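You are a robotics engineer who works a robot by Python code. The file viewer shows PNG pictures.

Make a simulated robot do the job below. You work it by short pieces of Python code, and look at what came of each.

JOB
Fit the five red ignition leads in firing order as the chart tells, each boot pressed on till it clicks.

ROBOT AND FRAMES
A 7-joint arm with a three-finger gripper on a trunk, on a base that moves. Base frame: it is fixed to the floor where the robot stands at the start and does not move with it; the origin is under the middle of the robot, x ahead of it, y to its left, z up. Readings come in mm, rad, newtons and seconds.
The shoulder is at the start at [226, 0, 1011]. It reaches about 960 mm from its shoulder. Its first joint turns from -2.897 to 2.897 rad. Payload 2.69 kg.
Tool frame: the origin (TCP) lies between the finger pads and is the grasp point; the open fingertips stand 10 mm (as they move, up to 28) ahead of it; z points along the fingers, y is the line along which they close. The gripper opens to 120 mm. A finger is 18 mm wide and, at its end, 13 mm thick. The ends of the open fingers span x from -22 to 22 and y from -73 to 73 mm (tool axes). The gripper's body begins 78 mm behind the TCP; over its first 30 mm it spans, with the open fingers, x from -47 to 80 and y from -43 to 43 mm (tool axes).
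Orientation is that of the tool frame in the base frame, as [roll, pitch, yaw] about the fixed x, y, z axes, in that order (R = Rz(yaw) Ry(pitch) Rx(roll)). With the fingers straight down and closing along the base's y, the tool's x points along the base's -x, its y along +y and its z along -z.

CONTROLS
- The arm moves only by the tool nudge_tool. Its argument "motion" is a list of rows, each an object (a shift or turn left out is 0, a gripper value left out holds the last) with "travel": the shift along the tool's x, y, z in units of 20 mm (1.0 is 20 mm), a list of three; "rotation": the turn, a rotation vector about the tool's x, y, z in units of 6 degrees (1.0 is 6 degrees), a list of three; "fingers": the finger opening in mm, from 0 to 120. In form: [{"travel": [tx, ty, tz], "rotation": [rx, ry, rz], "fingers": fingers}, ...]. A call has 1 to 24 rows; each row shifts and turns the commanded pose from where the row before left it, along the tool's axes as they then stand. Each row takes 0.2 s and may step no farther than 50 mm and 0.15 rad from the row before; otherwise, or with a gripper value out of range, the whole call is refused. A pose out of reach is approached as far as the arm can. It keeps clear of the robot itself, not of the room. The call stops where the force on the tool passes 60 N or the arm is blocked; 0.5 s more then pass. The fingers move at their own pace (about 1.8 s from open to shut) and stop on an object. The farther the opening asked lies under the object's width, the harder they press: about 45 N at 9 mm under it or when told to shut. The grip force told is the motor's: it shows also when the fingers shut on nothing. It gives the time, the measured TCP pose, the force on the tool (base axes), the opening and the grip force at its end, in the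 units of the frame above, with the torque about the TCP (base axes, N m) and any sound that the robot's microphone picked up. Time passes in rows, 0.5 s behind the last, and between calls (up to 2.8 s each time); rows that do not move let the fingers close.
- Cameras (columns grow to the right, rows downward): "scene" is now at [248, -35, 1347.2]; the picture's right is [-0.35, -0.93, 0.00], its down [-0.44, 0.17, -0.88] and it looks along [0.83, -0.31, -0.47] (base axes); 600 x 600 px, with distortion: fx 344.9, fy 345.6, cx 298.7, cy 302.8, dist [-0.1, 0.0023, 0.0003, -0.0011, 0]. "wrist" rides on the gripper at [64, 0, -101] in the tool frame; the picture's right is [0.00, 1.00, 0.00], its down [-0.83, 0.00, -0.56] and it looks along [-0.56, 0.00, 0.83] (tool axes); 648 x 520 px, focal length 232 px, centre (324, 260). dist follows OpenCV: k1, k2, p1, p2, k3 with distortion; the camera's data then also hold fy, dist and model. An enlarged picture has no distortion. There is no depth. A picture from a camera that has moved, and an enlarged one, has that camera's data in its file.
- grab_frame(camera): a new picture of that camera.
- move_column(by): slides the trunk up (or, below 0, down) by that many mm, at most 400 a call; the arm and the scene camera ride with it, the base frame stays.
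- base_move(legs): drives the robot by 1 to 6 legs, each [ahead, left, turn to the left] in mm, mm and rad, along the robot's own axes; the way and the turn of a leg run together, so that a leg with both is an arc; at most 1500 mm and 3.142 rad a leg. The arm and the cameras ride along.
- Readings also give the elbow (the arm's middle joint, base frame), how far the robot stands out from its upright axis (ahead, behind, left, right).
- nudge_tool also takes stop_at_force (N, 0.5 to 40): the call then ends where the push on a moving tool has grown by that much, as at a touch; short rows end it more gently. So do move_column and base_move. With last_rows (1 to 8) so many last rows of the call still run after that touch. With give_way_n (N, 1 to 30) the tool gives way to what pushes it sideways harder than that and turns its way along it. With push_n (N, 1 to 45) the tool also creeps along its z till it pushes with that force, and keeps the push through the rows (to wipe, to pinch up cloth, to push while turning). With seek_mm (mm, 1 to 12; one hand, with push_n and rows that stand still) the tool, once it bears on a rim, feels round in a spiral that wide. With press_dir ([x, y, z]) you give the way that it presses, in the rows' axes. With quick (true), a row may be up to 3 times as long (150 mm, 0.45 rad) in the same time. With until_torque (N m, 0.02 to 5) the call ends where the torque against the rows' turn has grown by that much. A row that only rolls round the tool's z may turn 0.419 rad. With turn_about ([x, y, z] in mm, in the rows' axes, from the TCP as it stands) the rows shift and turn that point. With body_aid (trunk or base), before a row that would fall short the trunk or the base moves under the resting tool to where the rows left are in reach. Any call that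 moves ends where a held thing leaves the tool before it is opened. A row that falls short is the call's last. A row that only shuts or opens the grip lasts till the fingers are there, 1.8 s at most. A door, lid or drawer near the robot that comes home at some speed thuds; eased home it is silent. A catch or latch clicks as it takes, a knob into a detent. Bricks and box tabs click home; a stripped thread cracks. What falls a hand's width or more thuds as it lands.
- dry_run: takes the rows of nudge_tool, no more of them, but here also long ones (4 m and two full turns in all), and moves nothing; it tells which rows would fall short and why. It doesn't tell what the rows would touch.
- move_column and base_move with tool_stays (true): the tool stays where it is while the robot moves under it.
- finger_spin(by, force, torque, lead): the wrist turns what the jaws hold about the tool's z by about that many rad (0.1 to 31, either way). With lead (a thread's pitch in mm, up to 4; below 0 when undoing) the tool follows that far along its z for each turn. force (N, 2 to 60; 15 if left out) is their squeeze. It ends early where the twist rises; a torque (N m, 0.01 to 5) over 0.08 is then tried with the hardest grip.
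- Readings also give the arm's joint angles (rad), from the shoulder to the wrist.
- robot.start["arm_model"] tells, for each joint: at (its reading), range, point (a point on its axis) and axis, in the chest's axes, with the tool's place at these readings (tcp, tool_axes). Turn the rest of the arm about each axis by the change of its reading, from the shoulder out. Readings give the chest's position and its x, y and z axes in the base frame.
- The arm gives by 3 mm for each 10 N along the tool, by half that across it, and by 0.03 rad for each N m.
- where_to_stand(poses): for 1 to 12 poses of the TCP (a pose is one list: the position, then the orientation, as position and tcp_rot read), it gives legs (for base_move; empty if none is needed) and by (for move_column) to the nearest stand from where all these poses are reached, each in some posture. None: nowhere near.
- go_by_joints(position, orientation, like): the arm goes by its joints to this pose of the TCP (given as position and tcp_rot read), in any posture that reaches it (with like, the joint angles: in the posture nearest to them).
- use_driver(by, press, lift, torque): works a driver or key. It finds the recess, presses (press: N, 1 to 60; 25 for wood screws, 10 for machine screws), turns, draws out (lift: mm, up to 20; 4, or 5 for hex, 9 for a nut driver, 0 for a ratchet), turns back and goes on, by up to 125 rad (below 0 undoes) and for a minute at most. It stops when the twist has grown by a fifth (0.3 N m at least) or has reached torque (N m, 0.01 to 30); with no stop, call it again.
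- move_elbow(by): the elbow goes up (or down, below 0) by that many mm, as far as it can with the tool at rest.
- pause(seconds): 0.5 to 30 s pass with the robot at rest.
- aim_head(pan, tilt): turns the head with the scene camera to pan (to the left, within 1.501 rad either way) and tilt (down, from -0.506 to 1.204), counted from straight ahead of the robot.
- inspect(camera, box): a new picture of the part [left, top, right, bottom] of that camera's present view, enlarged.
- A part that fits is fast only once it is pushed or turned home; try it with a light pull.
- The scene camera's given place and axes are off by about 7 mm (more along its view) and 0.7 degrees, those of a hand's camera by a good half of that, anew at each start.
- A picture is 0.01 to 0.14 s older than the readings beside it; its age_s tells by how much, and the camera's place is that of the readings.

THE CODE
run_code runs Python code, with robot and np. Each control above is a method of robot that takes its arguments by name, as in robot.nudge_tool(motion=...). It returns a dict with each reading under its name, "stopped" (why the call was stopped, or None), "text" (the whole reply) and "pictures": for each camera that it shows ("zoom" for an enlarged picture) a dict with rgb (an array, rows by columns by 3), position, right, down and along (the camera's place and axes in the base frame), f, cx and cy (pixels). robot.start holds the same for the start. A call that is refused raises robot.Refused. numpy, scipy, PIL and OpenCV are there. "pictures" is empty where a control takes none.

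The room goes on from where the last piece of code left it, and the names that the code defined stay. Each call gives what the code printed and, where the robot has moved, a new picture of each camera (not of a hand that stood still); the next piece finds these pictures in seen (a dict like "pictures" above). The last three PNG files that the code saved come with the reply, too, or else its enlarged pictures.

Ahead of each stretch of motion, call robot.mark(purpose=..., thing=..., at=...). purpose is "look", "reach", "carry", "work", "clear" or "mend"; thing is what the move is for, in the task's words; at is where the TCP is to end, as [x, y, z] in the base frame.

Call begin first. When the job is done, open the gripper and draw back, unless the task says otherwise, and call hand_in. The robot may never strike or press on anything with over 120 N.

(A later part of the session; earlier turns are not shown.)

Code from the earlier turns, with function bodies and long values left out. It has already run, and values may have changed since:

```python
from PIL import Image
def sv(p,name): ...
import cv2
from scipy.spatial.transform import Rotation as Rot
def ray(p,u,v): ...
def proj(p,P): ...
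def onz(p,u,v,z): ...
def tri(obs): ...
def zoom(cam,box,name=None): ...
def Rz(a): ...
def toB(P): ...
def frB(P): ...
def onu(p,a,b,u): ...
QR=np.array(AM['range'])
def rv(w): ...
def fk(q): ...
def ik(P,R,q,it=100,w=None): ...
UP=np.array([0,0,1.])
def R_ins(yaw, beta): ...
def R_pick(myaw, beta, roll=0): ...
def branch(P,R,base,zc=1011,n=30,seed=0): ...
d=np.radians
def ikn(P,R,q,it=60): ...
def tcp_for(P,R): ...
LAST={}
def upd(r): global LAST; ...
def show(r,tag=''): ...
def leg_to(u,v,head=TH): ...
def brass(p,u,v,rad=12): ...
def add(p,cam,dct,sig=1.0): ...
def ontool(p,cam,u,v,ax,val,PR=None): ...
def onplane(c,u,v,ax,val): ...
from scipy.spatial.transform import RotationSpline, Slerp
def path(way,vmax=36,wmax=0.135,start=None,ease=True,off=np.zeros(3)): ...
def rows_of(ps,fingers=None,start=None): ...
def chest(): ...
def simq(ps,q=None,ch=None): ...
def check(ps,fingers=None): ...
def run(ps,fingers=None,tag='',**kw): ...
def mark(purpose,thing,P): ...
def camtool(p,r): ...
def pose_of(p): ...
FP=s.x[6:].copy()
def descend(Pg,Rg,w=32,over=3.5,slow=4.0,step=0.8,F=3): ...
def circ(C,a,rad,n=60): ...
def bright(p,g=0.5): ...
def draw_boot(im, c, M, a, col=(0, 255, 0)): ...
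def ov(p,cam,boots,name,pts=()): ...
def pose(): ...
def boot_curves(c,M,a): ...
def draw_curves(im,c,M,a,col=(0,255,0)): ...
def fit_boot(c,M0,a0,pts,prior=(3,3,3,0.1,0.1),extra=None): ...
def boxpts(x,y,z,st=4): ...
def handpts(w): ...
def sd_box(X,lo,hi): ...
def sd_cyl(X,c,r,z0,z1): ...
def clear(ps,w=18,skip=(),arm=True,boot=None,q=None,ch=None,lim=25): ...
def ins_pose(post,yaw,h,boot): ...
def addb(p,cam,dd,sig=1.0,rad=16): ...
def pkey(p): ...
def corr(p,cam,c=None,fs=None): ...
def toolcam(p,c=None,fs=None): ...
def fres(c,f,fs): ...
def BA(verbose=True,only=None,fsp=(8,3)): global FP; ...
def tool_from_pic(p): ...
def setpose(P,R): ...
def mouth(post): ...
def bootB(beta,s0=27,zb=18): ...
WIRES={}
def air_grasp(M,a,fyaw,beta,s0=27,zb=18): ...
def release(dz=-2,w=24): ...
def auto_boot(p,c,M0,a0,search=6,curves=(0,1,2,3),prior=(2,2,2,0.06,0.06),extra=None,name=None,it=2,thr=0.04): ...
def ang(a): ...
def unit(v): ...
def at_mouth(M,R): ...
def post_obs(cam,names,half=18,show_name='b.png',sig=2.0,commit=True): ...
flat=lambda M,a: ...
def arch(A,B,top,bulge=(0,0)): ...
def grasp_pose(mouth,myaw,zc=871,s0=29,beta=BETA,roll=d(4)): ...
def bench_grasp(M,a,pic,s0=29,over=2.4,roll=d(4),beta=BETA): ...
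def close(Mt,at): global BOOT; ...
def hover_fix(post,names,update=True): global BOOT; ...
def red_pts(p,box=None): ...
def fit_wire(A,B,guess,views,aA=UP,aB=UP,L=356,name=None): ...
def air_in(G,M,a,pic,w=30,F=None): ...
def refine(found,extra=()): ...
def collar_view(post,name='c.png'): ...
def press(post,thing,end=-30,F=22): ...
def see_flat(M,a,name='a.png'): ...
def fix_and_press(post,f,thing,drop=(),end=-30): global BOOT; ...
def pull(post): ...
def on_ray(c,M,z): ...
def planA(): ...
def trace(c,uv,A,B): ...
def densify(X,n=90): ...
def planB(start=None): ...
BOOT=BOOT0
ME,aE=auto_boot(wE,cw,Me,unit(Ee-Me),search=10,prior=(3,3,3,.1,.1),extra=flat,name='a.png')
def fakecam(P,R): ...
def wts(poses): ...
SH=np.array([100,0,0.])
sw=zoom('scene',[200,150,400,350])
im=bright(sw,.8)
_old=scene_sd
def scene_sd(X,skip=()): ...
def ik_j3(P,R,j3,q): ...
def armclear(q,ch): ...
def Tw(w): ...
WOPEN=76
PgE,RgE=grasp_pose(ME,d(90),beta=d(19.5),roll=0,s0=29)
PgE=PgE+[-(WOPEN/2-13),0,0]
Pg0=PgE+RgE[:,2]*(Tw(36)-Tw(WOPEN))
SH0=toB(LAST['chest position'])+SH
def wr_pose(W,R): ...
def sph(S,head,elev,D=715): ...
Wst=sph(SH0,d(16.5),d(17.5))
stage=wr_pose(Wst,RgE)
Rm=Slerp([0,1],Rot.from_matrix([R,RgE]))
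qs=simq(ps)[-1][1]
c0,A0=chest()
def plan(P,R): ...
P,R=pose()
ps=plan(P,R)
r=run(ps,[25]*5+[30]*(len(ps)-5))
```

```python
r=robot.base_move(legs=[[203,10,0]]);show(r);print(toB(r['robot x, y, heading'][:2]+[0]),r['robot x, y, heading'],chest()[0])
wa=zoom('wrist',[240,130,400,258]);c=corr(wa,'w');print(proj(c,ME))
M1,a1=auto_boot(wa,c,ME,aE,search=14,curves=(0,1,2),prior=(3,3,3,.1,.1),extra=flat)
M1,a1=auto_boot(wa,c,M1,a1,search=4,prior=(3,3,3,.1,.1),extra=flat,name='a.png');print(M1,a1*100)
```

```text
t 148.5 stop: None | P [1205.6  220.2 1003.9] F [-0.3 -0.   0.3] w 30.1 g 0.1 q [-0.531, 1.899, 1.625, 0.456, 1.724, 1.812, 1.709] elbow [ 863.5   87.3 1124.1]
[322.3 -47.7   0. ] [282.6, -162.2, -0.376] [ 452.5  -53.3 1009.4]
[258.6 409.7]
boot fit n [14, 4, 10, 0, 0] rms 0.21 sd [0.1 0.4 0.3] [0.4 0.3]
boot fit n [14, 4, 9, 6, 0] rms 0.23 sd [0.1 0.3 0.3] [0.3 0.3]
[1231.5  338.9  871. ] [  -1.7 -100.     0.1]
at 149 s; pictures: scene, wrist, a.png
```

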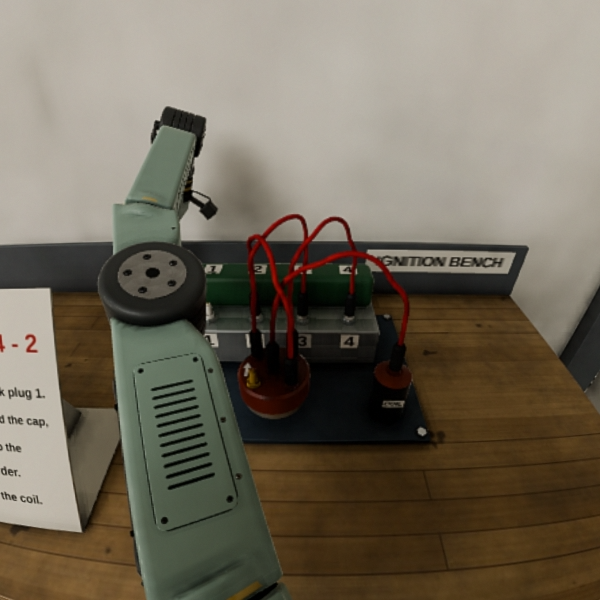

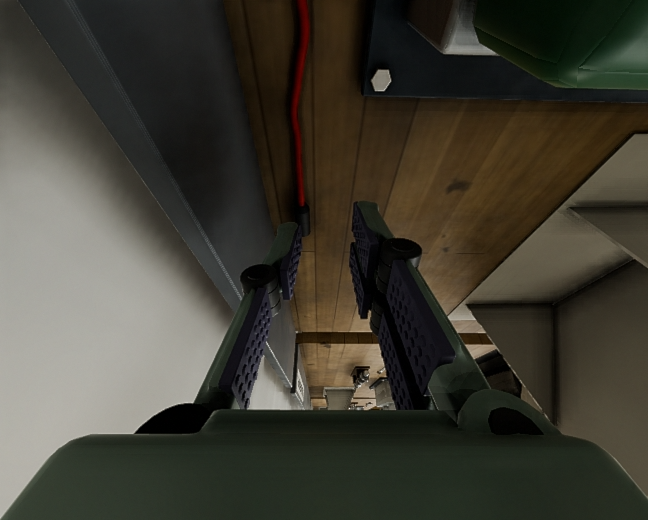

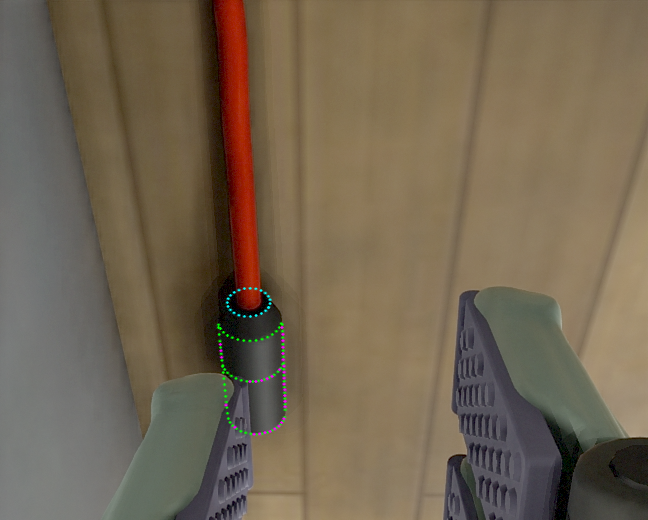

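```python
print('board foot',onz(c,50,2,862),onz(c,137,425,862))
ME=np.array([1231.2,338.5,871]);
PgE,RgE=grasp_pose(ME,d(89.5),beta=d(19.5),roll=0,s0=29);PgE=PgE+[-(WOPEN/2-14),0,0];Pg0=PgE+RgE[:,2]*(Tw(36)-Tw(WOPEN))
S1_=chest()[0]+SH;P,R=pose()
def hed(W,S): v=W-S;return np.array([np.arctan2(v[1],v[0]),np.arcsin(v[2]/np.linalg.norm(v)),np.linalg.norm(v)])
h0=hed(P-R[:,2]*235.4,S1_);h1=hed(Pg0+[0,0,24]-RgE[:,2]*235.4,S1_);print(h0,h1)
ps=path([wr_pose(sph(S1_,*(h0+(h1-h0)*t)),RgE) for t in(0.33,0.66,1)],vmax=16)
check(ps);clear(ps,WOPEN,lim=45)
for o in simq(ps)[::2]: print(armclear(o[1],chest()))
assert 'every row is in reach' in robot.dry_run(motion=rows_of(ps))['text']
r=run(ps,WOPEN)
wa=zoom('wrist',[215,150,425,318]);c=corr(wa,'w');im=bright(wa,0.5);draw_curves(im,c,ME,unit([-0.018,-1,0]));Image.fromarray(im).save('a.png')
print(armclear(np.array(LAST['joint angles']),chest()))
```

```text
board foot [1269.1  220.1  862. ] [1272.6  354.7  862. ]
[  0.3   0.3 716.2] [  0.4   0.2 721.4]
9 rows; model ok True end q [-0.58  1.77  1.65  0.35  1.76  1.64  1.84] elbow [ 868.  110. 1077.] wrist [1206.  224. 1138.]
every row is in reach
clear: [(2.4, 'fing', 'back', 3), (19.0, 'body', 'back', 6), (24.5, 'fing', 'bench', 8), (30.5, 'cam', 'cover', 3), (34.5, 'elbow', 'chart', 8), (40.2, 'fore', 'w4', 0), (42.2, 'elbow', 'w4', 0), (42.7, 'cam', 'back', 5)]
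  ik ok True min margin [2.28, 0.27, 0.91, 0.31, 1.11, 0.21, 1.16] end [-0.58, 1.77, 1.65, 0.35, 1.76, 1.64, 1.84] elbow [ 868.  110. 1077.]
(array([ 864.,   93., 1121.]), {'chart': 67, 'FL': 88, 'RL': 84, 'CT': 88, 'loops': 42})
(array([ 865.,   99., 1109.]), {'chart': 60, 'FL': 83, 'RL': 82, 'CT': 87, 'loops': 51})
(array([ 866.,  105., 1097.]), {'cap': 88, 'chart': 54, 'FL': 78, 'RL': 81, 'CT': 87, 'loops': 62})
(array([ 868.,  107., 1084.]), {'cover': 74, 'cap': 80, 'chart': 52, 'FL': 72, 'RL': 78, 'CT': 85, 'loops': 71})
(array([ 868.,  110., 1077.]), {'cover': 65, 'cap': 75, 'chart': 50, 'FL': 69, 'RL': 77, 'CT': 85, 'loops': 72})
 t 150.8 stop: None | P [1207.9  303.3  915.9] F [0.2 0.9 0.2] w 76.0 g 0.1 q [-0.534, 1.756, 1.623, 0.257, 1.799, 1.639, 1.887] elbow [ 874.8   96.5 1075.4]
    joints allow a turn about the tool's z of: [1.047, -4.887]
   err [ 1.   1.2 -0.1] [-0.   0.1  0.1]
(array([ 877.,   96., 1075.]), {'cover': 62, 'cap': 63, 'chart': 65, 'FL': 54, 'FR': 84, 'RL': 61, 'CT': 68, 'loops': 55})
at 151 s; pictures: scene, wrist, a.png
```

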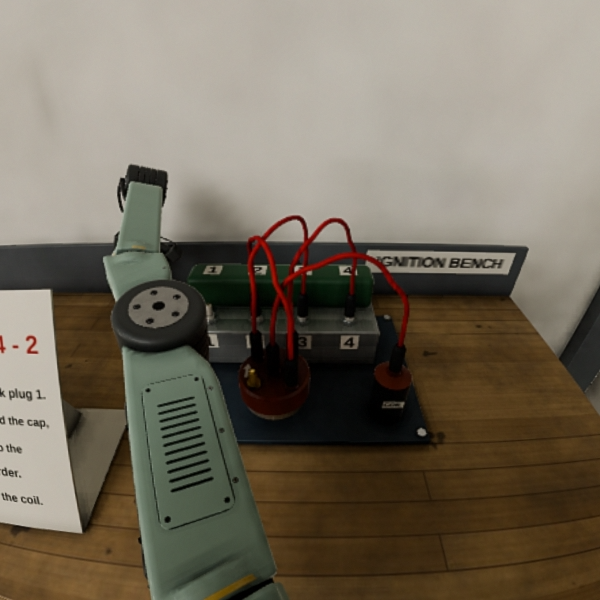

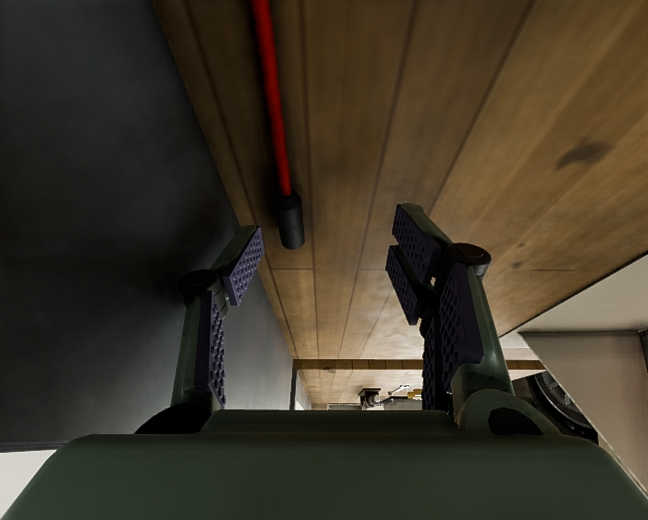

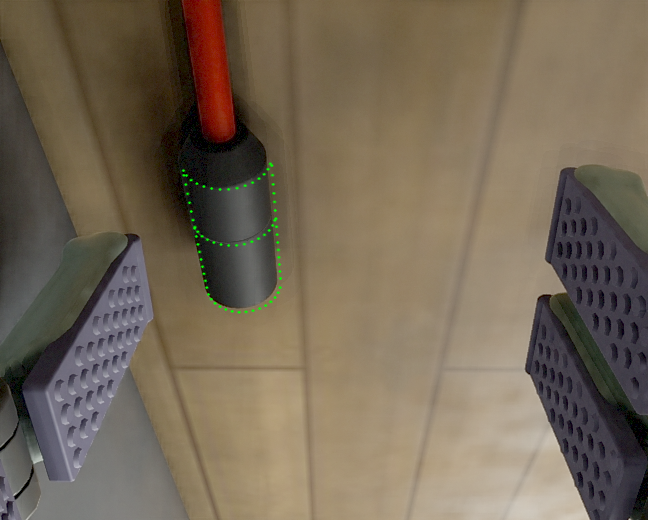

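```python
t=toolcam(wa)
print([onplane(t,u,v,1,sg*38.4).round(1) for u,v,sg in[(139,237,-1),(152,318,-1),(566,170,1),(546,258,1),(540,298,1),(526,370,1)]],'model',Tw(76)-Tw(38)+FP[1])
M1,a1=auto_boot(wa,c,ME,unit([-0.018,-1,0]),search=7,prior=(3,3,3,.1,.1),extra=flat,name='a.png');print(M1,a1*100)
Pt,Rt=tool_from_pic(wa);print((M1-Pt)@Rt)
setpose(Pt,Rt)
Pq,Rq=grasp_pose(M1,d(89.5),zc=M1[2],beta=d(19.5),roll=0,s0=29);Pq=Pq+[-(WOPEN/2-14),0,0]+Rq[:,2]*(Tw(36)-Tw(WOPEN));print(Pq,Pt)
ps=path([(Pq+UP*3,Rq)],vmax=5,ease=False)+[(Pq+UP*z,Rq) for z in np.arange(2,-2.41,-1.1)]
print(robot.dry_run(motion=rows_of(ps))['text'],[armclear(o[1],chest()) for o in simq(ps)[-1:]])
r=run(ps,WOPEN,stop_at_force=4)
wa=zoom('wrist',[215,150,425,318]);P,R=pose()
Mt,at=auto_boot(wa,toolcam(wa),(M1-P)@R,a1@R,search=9,prior=(2,2,2,.04,.04),name='b.png');print('in tool',Mt,ang(at),'z at x=0',(Mt-at*Mt[0]/at[0])[2].round(1))
```

```text
[array([  9. , -38.4,  21.8]), array([ -8.6, -38.4,  21.4]), array([22.6, 38.4, 20.5]), array([ 4.4, 38.4, 22.6]), array([-4. , 38.4, 21.8]), array([-21.9,  38.4,  22.2])] model 22.48789667370012
boot fit n [14, 13, 14, 12, 0] rms 0.53 sd [0.1 0.3 0.2] [0.2 0.2]
[1231.9  338.   870.3] [  -1.2 -100.     0.6]
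[-18.  -25.1  54.2]
[1207.6  301.6  891.3] [1206.6  303.1  915.4]
every row is in reach [(array([ 860.,  131., 1065.]), {'cover': 49, 'cap': 84, 'chart': 29, 'FL': 82, 'p1': 87})]
 t 153.0 stop: None | P [1208.7  299.8  890.4] F [0.8 0.1 2.3] w 76.0 g 0.8 q [-0.628, 1.728, 1.62, 0.452, 1.792, 1.623, 1.78] elbow [ 865.   126.2 1065.4]
    joints allow a turn about the tool's z of: [1.222, -4.712]
   err [ 1.2 -1.8  1.5] [ 0.  -0.1 -0.1]
boot fit n [14, 12, 14, 9, 0] rms 0.19 sd [0.4 0.1 0.5] [0.  0.3]
in tool [-29.9 -24.3  33.3] [ -0.  -19.9] z at x=0 22.5
at 153 s; pictures: scene, wrist, a.png, b.png
```

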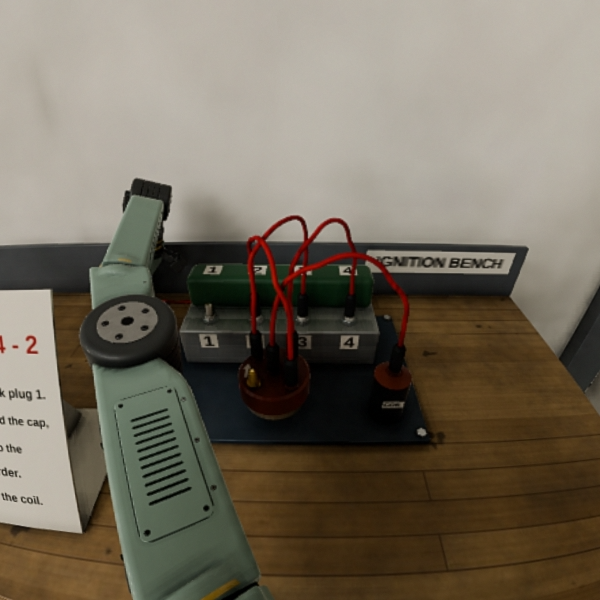

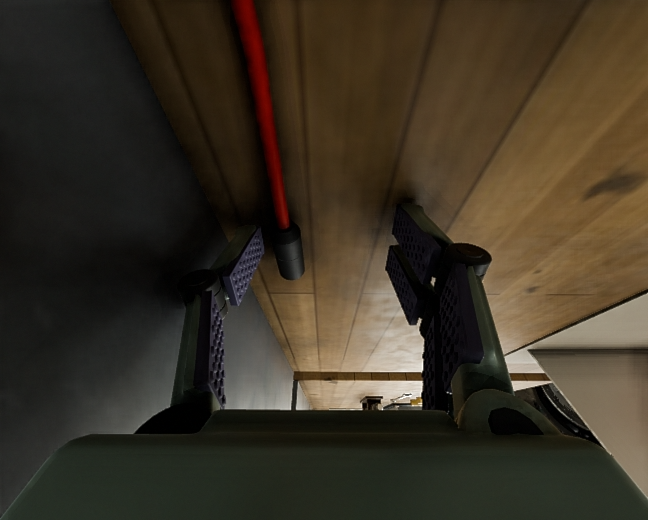

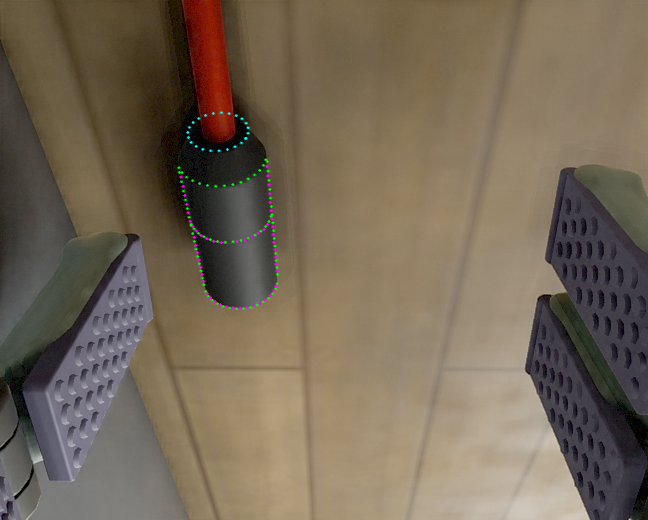

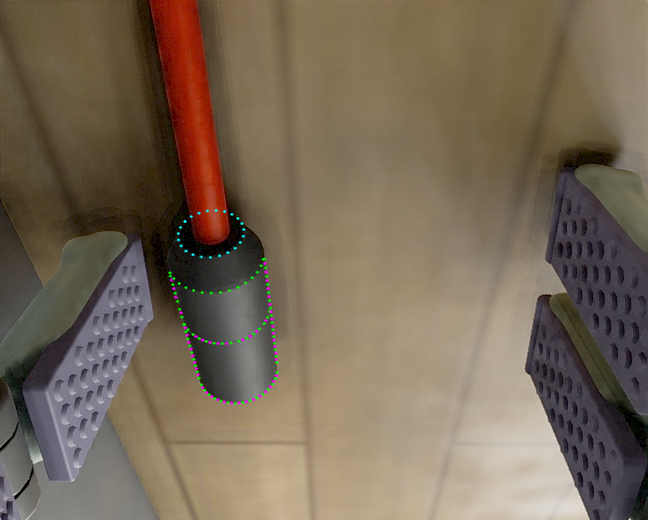

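```python
P,R=pose();ws=[70,63,56,48,40,32,25]
ps=[(P-R[:,2]*((Tw(w_)-Tw(76))*1.1)+np.array([0,3.0,0])*min(1,(i+1)/2),R) for i,w_ in enumerate(ws)]
r=run(ps+[ps[-1]],ws+[25])
wa=zoom('wrist',[260,170,400,282])
Image.fromarray(bright(wa,0.5)).save('b.png')
Mt,at=auto_boot(wa,toolcam(wa),np.array([-27,-2,35.5]),unit([.94,-0.05,-.34]),search=16,curves=(0,1,2),prior=(3,3,3,.1,.1))
Mt,at=auto_boot(wa,toolcam(wa),Mt,at,search=4,prior=(2,2,2,.04,.04),name='a.png');print('in tool',Mt,ang(at),'z at x=0',(Mt-at*Mt[0]/at[0])[2].round(1))
```

```text
t 156.1 stop: None | P [1208.4  300.5  893.7] F [-1.   0.6  2.4] w 24.4 g 0.6 q [-0.609, 1.731, 1.621, 0.408, 1.791, 1.627, 1.808] elbow [ 867.1  120.6 1064.3]
    joints allow a turn about the tool's z of: [1.222, -4.712]
   err [-0.3 -1.  -0. ] [-0.2  0.3 -0.1]
boot fit n [14, 9, 14, 0, 0] rms 0.16 sd [0.4 0.1 0.6] [0.5 1.5]
boot fit n [14, 14, 14, 11, 0] rms 0.19 sd [0.3 0.1 0.4] [0.1 0.2]
in tool [-28.3   1.3  36.4] [ -7.6 -19.4] z at x=0 26.4
at 156 s; pictures: scene, wrist, b.png, a.png
```

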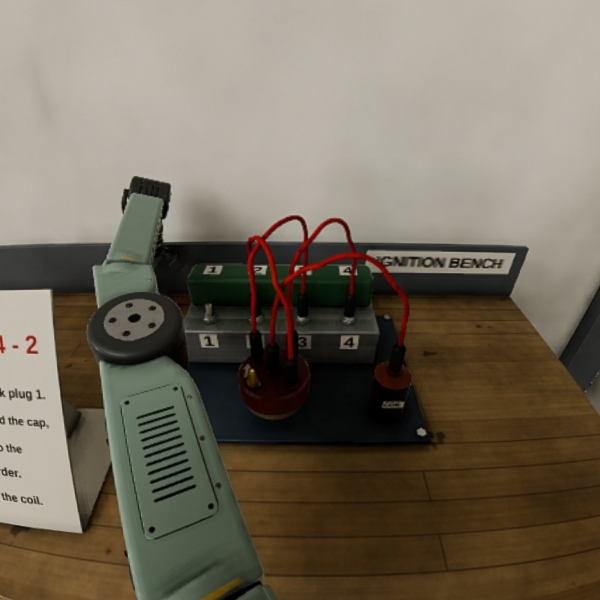

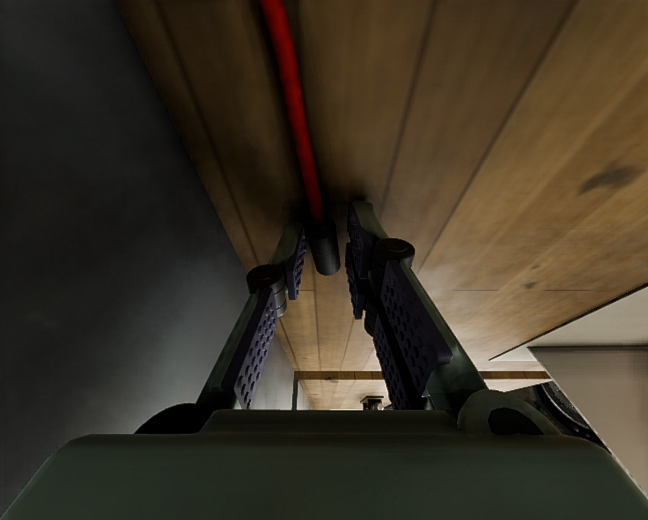

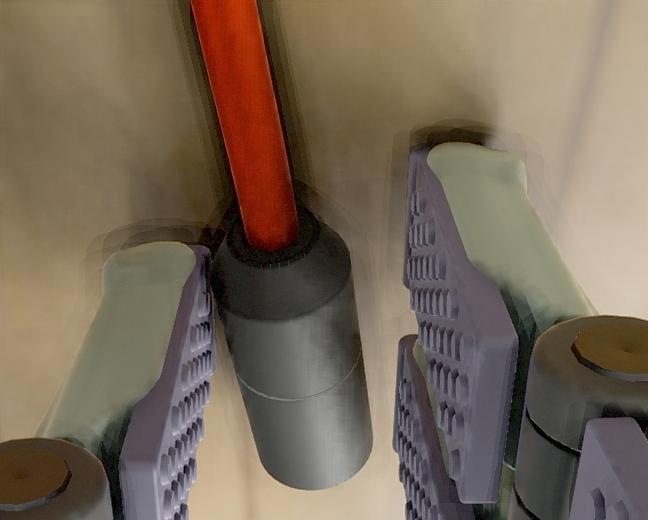

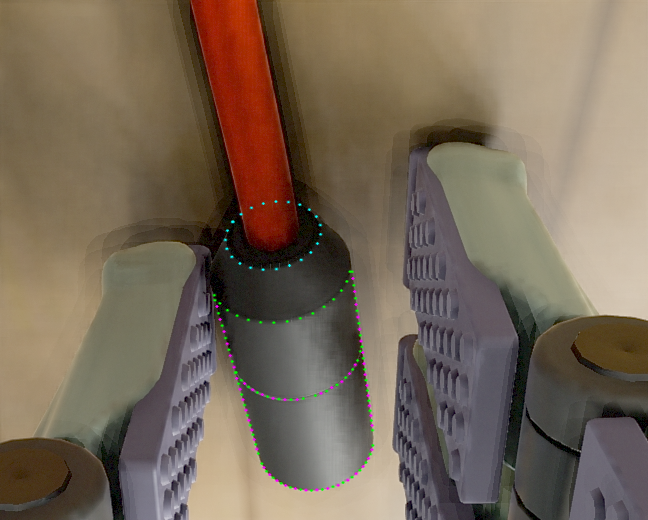

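```python
P,R=pose();Mw=P+R@Mt;aw=R@at;G=Mw+aw*28;print(G,np.degrees(np.arctan2(-aw[1],-aw[0])))
be,ro=d(12),d(-2.8)
Rn=R_pick(d(92.5),be,ro);depth=(9-23*np.sin(-ro)-22*np.sin(be))/np.cos(be)
cornerz=(P+R@np.array([22,14,27.3]))[2]
Pn=G+Rn[:,1]*2.5-Rn[:,2]*(27.3-depth);Pn[2]+=cornerz-(Pn+Rn@np.array([22,23,27.3]))[2];print(P,Pn,hed(Pn-Rn[:,2]*235.4,chest()[0]+SH),hed(P-R[:,2]*235.4,chest()[0]+SH))
Rm=Slerp([0,1],Rot.from_matrix([R,Rn]));cpt=np.array([22,18,27.3]);C0=P+R@cpt;C1=Pn+Rn@cpt
ps=[(C0+(C1-C0)*t+UP*h-Rm(t).as_matrix()@cpt,Rm(t).as_matrix()) for t,h in[(0.15,1.0),(0.5,1.4),(0.85,1.2),(1,0.5),(1,0)]]
print(robot.dry_run(motion=rows_of(ps))['text']);print([armclear(o[1],chest()) for o in simq(ps)[-2:]],simq(ps)[-1][1].round(2).tolist());clear(ps,24,arm=False,lim=45)
```

```text
[1210.9  311.5  868.8] 96.86896556111175
[1208.4  300.5  893.7] [1207.5  306.4  893.1] [  0.4   0.2 724.5] [  0.4   0.1 718.5]
every row is in reach
[(array([ 875.,  102., 1067.]), {'cover': 61, 'cap': 60, 'chart': 56, 'FL': 53, 'FR': 87, 'RL': 64, 'CT': 71, 'loops': 59}), (array([ 875.,  102., 1067.]), {'cover': 60, 'cap': 60, 'chart': 56, 'FL': 53, 'FR': 87, 'RL': 64, 'CT': 71, 'loops': 59})] [-0.55, 1.73, 1.57, 0.2, 1.73, 1.61, 1.89]
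clear: [(-0.8, 'fing', 'bench', 4), (19.1, 'body', 'back', 0), (24.2, 'fing', 'back', 0), (34.7, 'flange', 'back', 0), (41.2, 'cam', 'cover', 0), (42.5, 'cam', 'back', 3)]
at 156 s; pictures: scene, wrist
```

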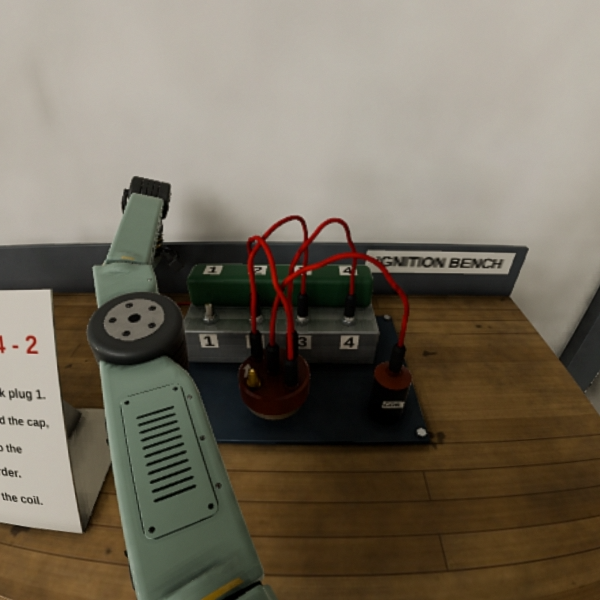

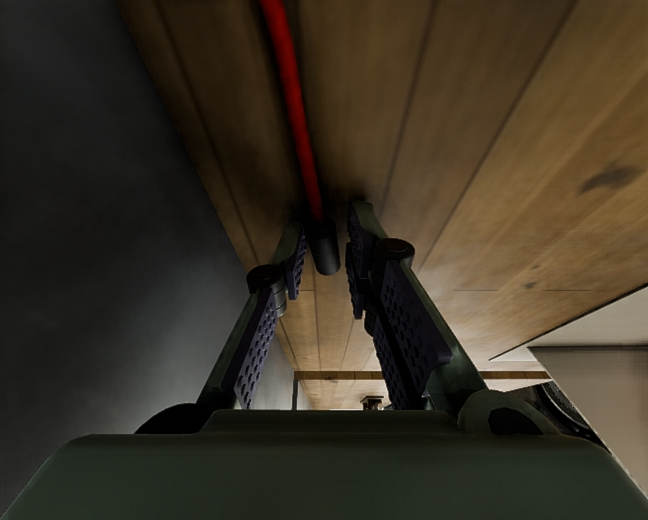

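```python
import inspect as _i
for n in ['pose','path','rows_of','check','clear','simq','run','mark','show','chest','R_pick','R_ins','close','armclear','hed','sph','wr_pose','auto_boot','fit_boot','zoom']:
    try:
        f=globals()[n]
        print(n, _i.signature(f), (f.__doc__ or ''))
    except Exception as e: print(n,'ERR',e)
print(pose())
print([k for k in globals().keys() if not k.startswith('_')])
```

```text
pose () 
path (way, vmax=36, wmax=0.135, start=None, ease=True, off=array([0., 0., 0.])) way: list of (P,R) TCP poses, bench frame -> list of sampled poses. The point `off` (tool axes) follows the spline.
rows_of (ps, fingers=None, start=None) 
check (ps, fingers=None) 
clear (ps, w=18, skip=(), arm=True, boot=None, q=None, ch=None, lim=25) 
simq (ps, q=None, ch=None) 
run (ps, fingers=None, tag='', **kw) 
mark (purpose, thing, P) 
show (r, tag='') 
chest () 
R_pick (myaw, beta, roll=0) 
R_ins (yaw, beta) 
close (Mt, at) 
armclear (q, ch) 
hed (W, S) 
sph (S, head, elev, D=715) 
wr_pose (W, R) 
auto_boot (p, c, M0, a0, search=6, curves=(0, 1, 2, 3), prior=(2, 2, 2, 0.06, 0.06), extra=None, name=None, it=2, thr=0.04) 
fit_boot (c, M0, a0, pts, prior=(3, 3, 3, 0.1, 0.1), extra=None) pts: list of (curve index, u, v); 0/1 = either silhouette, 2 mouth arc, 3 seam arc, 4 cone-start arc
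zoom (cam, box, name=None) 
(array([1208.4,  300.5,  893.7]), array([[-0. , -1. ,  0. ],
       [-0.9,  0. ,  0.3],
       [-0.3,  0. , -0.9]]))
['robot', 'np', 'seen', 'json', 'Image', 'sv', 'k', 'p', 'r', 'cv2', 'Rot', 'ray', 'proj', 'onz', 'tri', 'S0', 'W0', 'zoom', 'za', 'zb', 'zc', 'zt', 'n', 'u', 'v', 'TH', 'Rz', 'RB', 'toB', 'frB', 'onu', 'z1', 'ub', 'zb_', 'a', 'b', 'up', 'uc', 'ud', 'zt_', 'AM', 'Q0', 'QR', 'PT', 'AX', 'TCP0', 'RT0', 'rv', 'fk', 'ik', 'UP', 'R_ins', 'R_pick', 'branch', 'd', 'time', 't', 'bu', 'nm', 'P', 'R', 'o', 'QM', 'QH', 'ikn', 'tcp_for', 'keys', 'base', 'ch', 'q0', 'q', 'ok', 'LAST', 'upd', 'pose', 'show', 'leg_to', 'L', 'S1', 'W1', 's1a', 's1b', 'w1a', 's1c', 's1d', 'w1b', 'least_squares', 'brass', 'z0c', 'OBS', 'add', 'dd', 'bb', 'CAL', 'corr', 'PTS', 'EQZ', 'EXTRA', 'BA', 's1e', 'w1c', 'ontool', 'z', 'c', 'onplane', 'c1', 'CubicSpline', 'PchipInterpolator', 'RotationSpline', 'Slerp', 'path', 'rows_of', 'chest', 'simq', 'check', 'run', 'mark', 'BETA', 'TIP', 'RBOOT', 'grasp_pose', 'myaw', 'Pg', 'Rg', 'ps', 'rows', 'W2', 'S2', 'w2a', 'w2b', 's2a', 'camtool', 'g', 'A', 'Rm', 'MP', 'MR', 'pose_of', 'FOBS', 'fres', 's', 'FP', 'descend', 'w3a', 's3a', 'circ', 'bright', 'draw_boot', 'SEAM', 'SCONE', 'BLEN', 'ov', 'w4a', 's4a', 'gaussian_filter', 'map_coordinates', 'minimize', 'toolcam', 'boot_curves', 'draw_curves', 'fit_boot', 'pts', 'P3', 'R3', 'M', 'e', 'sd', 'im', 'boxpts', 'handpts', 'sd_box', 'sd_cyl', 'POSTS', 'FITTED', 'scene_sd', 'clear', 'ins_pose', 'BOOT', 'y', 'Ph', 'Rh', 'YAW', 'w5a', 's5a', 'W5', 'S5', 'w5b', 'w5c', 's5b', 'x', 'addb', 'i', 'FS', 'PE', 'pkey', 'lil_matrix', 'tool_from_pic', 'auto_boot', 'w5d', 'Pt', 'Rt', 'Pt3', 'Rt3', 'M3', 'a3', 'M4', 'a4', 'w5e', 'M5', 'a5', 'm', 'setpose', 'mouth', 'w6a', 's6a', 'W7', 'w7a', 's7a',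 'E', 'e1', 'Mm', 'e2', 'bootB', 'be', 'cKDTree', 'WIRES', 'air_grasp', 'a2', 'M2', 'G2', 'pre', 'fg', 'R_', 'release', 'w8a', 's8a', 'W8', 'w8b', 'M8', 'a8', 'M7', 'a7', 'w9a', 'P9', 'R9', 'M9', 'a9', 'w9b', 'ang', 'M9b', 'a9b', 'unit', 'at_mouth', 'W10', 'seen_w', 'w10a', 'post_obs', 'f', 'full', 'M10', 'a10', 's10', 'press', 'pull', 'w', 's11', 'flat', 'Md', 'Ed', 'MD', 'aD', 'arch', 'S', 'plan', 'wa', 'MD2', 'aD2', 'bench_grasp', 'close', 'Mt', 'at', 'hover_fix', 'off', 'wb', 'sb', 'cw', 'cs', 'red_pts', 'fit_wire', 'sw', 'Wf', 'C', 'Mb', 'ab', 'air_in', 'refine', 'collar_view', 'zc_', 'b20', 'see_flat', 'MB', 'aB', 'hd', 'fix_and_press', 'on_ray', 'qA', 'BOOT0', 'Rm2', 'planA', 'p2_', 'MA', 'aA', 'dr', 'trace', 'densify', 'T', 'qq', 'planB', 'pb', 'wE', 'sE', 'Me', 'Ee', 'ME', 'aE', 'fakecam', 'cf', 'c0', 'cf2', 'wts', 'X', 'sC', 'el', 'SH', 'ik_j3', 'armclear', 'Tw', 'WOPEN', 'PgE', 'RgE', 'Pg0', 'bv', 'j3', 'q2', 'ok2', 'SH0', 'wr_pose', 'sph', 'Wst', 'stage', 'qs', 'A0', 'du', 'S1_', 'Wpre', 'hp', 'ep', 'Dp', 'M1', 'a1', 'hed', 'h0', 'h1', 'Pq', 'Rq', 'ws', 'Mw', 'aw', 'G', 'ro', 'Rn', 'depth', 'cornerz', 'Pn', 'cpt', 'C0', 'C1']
at 156 s; pictures: none, as the robot has not moved
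```

```python
np.set_printoptions(precision=3,suppress=True)
print('pose',pose()); print('Mt',Mt,'at',at); print('Pn',Pn,'Rn',Rn); print('SH',SH, 'chest',chest())
print(LAST.keys()); print(LAST.get('joints'), LAST.get('elbow'))
for P_,R_ in ps: print(P_)
print('Tw',Tw(25),Tw(18), 'cpt',cpt)
import dis
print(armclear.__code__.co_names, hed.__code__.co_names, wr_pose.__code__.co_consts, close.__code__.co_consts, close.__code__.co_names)
w=robot.grab_frame(camera='wrist'); s=robot.grab_frame(camera='scene')
Image.fromarray(w['pictures']['wrist']['rgb']).resize((1296,1040)).save('w.png'); Image.fromarray(s['pictures']['scene']['rgb']).resize((1200,1200)).save('s.png')
```

```text
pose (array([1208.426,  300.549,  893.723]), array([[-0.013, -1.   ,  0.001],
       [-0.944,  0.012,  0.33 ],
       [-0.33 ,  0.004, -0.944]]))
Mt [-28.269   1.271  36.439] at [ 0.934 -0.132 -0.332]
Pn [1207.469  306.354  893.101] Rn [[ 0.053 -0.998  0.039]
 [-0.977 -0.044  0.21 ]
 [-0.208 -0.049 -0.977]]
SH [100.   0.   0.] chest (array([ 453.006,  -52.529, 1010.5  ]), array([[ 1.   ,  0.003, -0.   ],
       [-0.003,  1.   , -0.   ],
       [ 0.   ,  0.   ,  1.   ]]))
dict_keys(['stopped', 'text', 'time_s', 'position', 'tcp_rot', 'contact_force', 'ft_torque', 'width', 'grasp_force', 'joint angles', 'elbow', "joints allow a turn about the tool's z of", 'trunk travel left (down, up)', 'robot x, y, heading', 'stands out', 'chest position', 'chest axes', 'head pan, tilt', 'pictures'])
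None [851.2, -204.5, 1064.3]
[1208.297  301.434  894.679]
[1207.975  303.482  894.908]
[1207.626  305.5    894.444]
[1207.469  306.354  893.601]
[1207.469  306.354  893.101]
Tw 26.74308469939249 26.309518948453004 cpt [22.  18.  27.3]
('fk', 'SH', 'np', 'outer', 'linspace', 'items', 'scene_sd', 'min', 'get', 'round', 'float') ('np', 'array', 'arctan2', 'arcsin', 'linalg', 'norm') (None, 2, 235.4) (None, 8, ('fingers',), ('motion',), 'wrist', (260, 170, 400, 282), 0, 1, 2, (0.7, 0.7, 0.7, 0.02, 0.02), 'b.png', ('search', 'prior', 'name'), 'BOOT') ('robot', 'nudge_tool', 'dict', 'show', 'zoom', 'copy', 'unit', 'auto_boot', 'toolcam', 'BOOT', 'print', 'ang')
at 156 s; pictures: w.png, s.png
```

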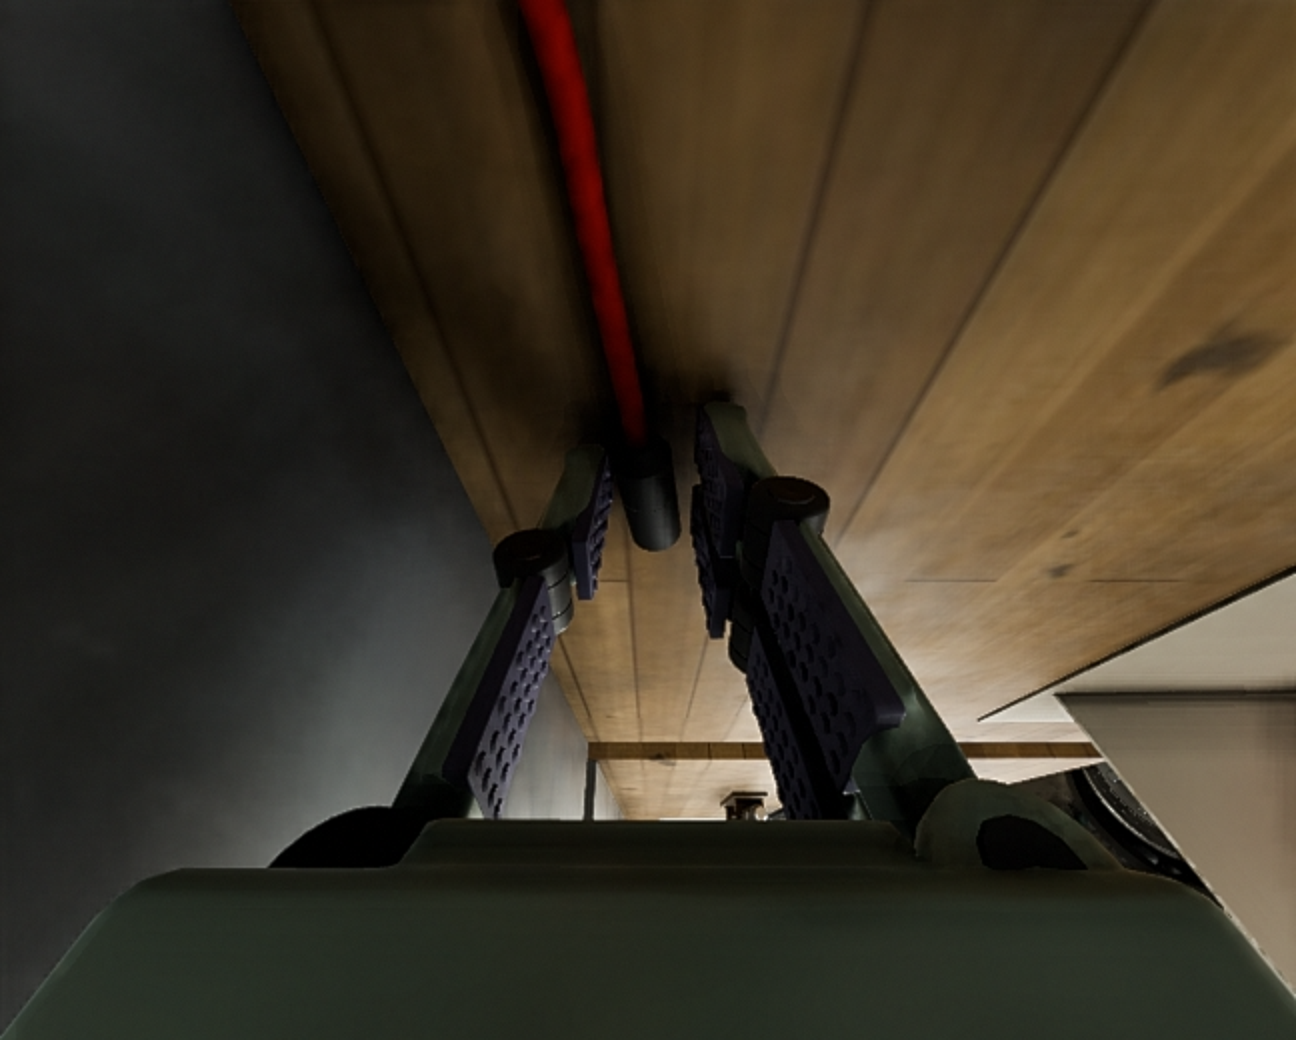

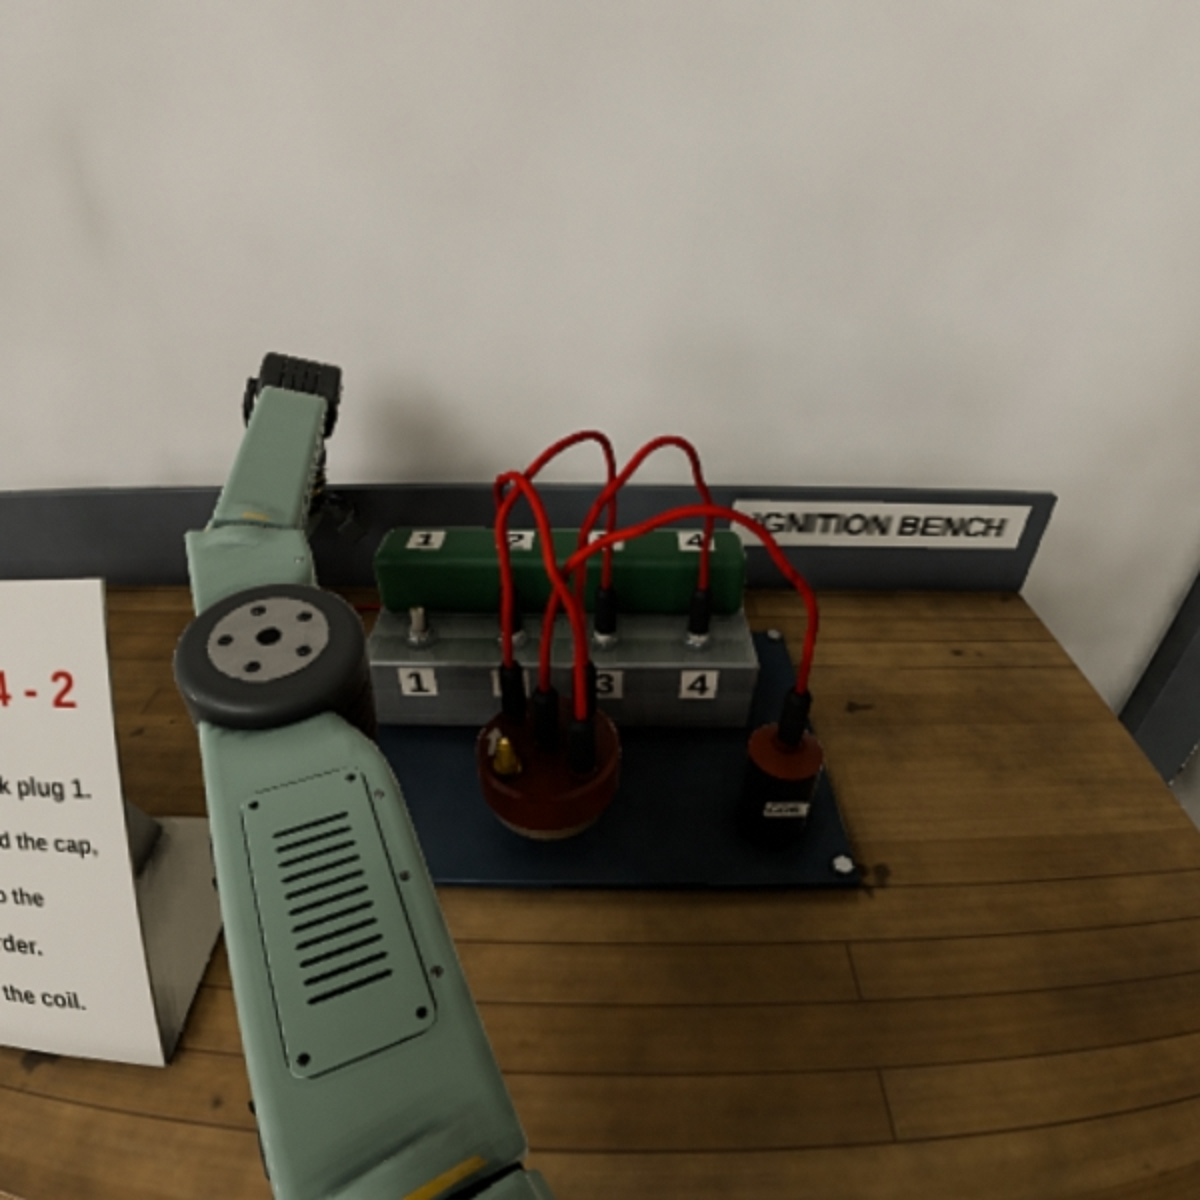

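```python
print(np.abs(R_pick(d(92.5),d(12),d(-2.8))-Rn).max())
P0,R0=pose(); ch=chest(); Sw=ch[0]+ch[1]@SH
Mw_=P0+R0@Mt; aw_=R0@at
print('boot',Mw_,aw_)
q0=np.array(LAST['joint angles']); print(q0)
def Wof(P,R): return P-235.4*R[:,2]
print('D now',np.linalg.norm(Wof(P0,R0)-Sw))
cz=(P0+R0@cpt)[2]; print('corner z',cz, (P0+R0@cpt))
for be_,ro_,hd_ in [(12,-2.8,92.5),(13,-3.3,92.5),(13.5,-3.3,92),(14,-3.3,92),(13,-4,92.5),(13,-2.5,90)]:
    Rk=R_pick(d(hd_),d(be_),d(ro_))
    Pk=P0+R0@cpt-Rk@cpt
    Mk=Rk.T@(Mw_-Pk); ak=Rk.T@aw_
    s0=-Mk[0]/ak[0]
    # lowest of the fingertip corners
    cs_=[Pk+Rk@np.array(c_) for c_ in [(22,18,27.3),(9,-18,27.3),(22,25,27.3),(22,12,27.3),(9,-12,27.3)]]
    print(be_,ro_,hd_,'P',Pk,'D %.1f'%np.linalg.norm(Wof(Pk,Rk)-Sw),'s0 %.1f'%s0,'at x=0',Mk+s0*ak,'a',ak,[round(c_[2],1) for c_ in cs_])
```

```text
0.0
boot [1207.54   339.281  868.672] [ 0.12  -0.993  0.005]
[-0.609  1.731  1.621  0.408  1.791  1.627  1.808]
D now 718.6333763780544
corner z 860.7516385638271 [1190.168  289.024  860.752]
12 -2.8 92.5 P [1205.912  305.57   892.871] D 722.9 s0 28.5 at x=0 [ 0.    -4.089 24.831] a [ 0.975 -0.076 -0.208] [np.float64(860.8), np.float64(865.2), np.float64(860.4), np.float64(861.0), np.float64(864.9)]
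13 -3.3 92.5 P [1205.639  305.009  893.285] D 719.0 s0 28.5 at x=0 [ 0.    -4.149 25.405] a [ 0.971 -0.076 -0.225] [np.float64(860.8), np.float64(865.7), np.float64(860.3), np.float64(861.1), np.float64(865.4)]
13.5 -3.3 92 P [1205.78   304.597  893.417] D 717.8 s0 28.7 at x=0 [ 0.    -3.983 25.582] a [ 0.969 -0.085 -0.233] [np.float64(860.8), np.float64(865.9), np.float64(860.3), np.float64(861.1), np.float64(865.5)]
14 -3.3 92 P [1205.783  304.32   893.546] D 716.9 s0 28.7 at x=0 [ 0.    -3.984 25.771] a [ 0.967 -0.085 -0.241] [np.float64(860.8), np.float64(866.0), np.float64(860.3), np.float64(861.1), np.float64(865.6)]
13 -4 92.5 P [1205.241  304.991  893.48 ] D 716.1 s0 28.5 at x=0 [ 0.    -4.226 25.683] a [ 0.972 -0.076 -0.224] [np.float64(860.8), np.float64(866.2), np.float64(860.3), np.float64(861.2), np.float64(865.8)]
13 -2.5 90 P [1206.775  304.319  893.056] D 720.7 s0 29.5 at x=0 [ 0.    -3.237 25.046] a [ 0.967 -0.12  -0.223] [np.float64(860.8), np.float64(865.2), np.float64(860.4), np.float64(861.0), np.float64(865.0)]
at 156 s; pictures: none, as the robot has not moved
```

```python
Rk=R_pick(d(92.5),d(11.5),d(-3.5))
Pk=P0+R0@cpt-Rk@cpt+np.array([0,0.5,0])
print(Pk,'D',np.linalg.norm(Wof(Pk,Rk)-Sw))
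ps=[]
for f_,lift in [(0.2,1.2),(0.55,1.8),(0.88,1.4),(1,0.6),(1,0.0)]:
    Rf=Slerp([0,1],Rot.from_matrix([R0,Rk]))(f_).as_matrix()
    Pf=P0+R0@cpt-Rf@cpt+np.array([0,0.5*f_,lift])
    ps.append((Pf,Rf)); print(Pf,'D %.1f'%np.linalg.norm(Wof(Pf,Rf)-Sw))
print(check(ps,24.5))
mark('reach','fifth lead, left boot',Pk)
r=run(ps,None,stop_at_force=6)
P1,R1=pose(); print(P1, 'D',np.linalg.norm(Wof(P1,R1)-Sw), armclear(np.array(LAST['joint angles']),chest()))
Mt1=R1.T@(Mw_-P1); at1=R1.T@aw_
pz=zoom('wrist',(260,170,400,282))
res=auto_boot(pz,toolcam(pz),Mt1,at1,search=8,name='b.png')
print(res)
```

```text
[1205.515  306.325  892.93 ] D 721.1473601354852
[1207.862  301.724  894.837] D 719.4
[1206.852  303.758  895.199] D 720.4
[1205.876  305.646  894.473] D 721.1
[1205.515  306.325  893.53 ] D 721.2
[1205.515  306.325  892.93 ] D 721.1
5 rows; model ok True end q [-0.64  1.73  1.55  0.36  1.72  1.62  1.81] elbow [ 860.  129. 1067.] wrist [1193.  259. 1123.]
every row is in reach
[{'travel': [-0.0734784449294318, 0.029107020480687106, -0.0331974463195006], 'rotation': [0.09067751236690187, 0.25638167795694944, -0.1356595904895498], 'fingers': 24.5}, {'travel': [-0.10245758281501807, 0.0504893930316313, 0.013251779745275255], 'rotation': [0.15868564664207693, 0.44866793642465946, -0.2374042833567142], 'fingers': 24.5}, {'travel': [-0.08298896322066547, 0.04834951001736333, 0.05823724924262774], 'rotation': [0.1496178954053873, 0.42302976862896446, -0.22383832430775927], 'fingers': 24.5}, {'travel': [-0.023801318857999305, 0.01928215240255705, 0.052534518188196454], 'rotation': [0.054406507420140755, 0.15382900677416966, -0.0813957542937296], 'fingers': 24.5}, {'travel': [0.00596988219093902, 0.001831456186045776, 0.029342908425460702], 'rotation': [0.0, 0.0, 0.0], 'fingers': 24.5}]
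 t 157.6 stop: None | P [1205.3  307.4  893.3] F [1.6 1.3 4. ] w 24.4 g 0.0 q [-0.634, 1.726, 1.548, 0.346, 1.717, 1.611, 1.815] elbow [ 862.   129.7 1067.5]
    joints allow a turn about the tool's z of: [1.222, -4.887]
   err [-0.2  1.1  0.4] [-0.  -0.5  0.2]
[1205.3  307.4  893.3] D 719.9391278617699 (array([ 861.,  128., 1067.]), {'cover': 70, 'cap': 82, 'chart': 32, 'FL': 79, 'loops': 88})
boot fit n [11, 8, 14, 9, 0] rms 0.28 sd [0.4 0.  0.4] [0.2 0.3]
(array([-26.6,  -0.5,  30.1]), array([ 1. , -0.1, -0.2]))
at 158 s; pictures: scene, wrist, b.png
```

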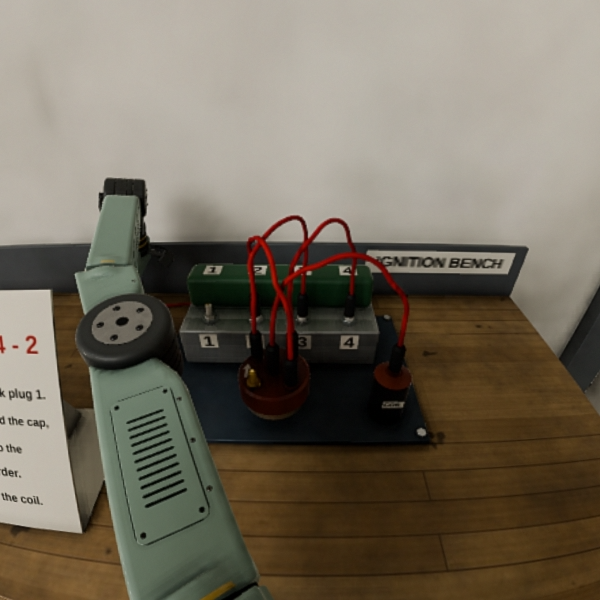

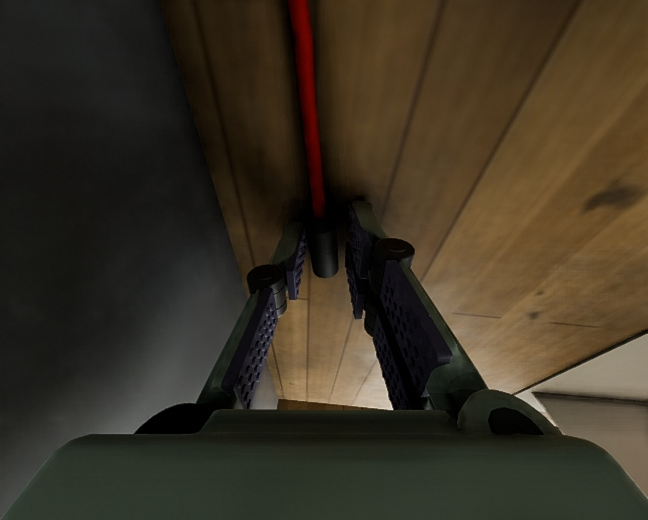

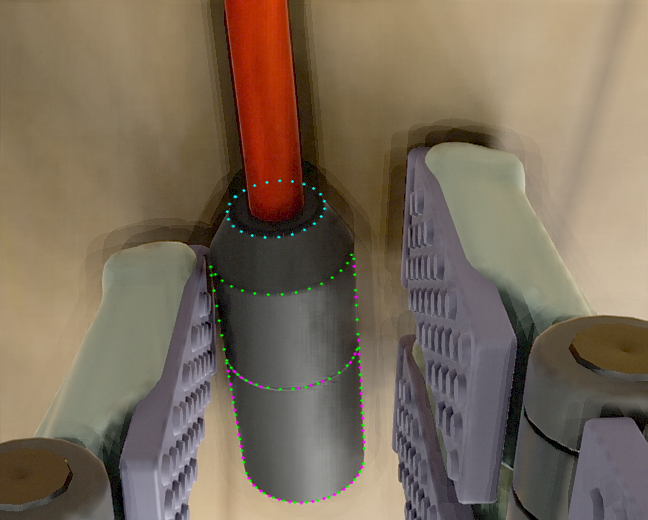

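```python
Mt,at=res
np.set_printoptions(precision=3,suppress=True)
s0=-Mt[0]/at[0]; print(Mt,at,s0,Mt+s0*at)
if (Mt+s0*at)[2]<25.6:
    close(Mt,at)
    np.set_printoptions(precision=3,suppress=True)
    print(BOOT)
```

```text
[-26.564  -0.493  30.12 ] [ 0.977 -0.082 -0.197] 27.191726409196793 [ 0.    -2.731 24.757]
 t 158.5 stop: None | P [1206.081  307.418  892.96 ] F [-1.535  0.901  2.7  ] w 18.1 g 38.8 q [-0.628, 1.726, 1.548, 0.337, 1.717, 1.611, 1.819] elbow [ 862.66   127.478 1064.6  ]
    mean force: [-0.32, 0.56, 1.97] / joints allow a turn about the tool's z of: [1.222, -4.887]
boot fit n [5, 8, 14, 9, 0] rms 0.29 sd [0.3 0.1 0.4] [0.2 0.3]
BOOT [-26.859  -0.253  29.619] [ -0.05  -11.631]
(array([-26.859,  -0.253,  29.619]), array([ 0.979, -0.001, -0.202]))
at 159 s; pictures: scene, wrist, b.png
```

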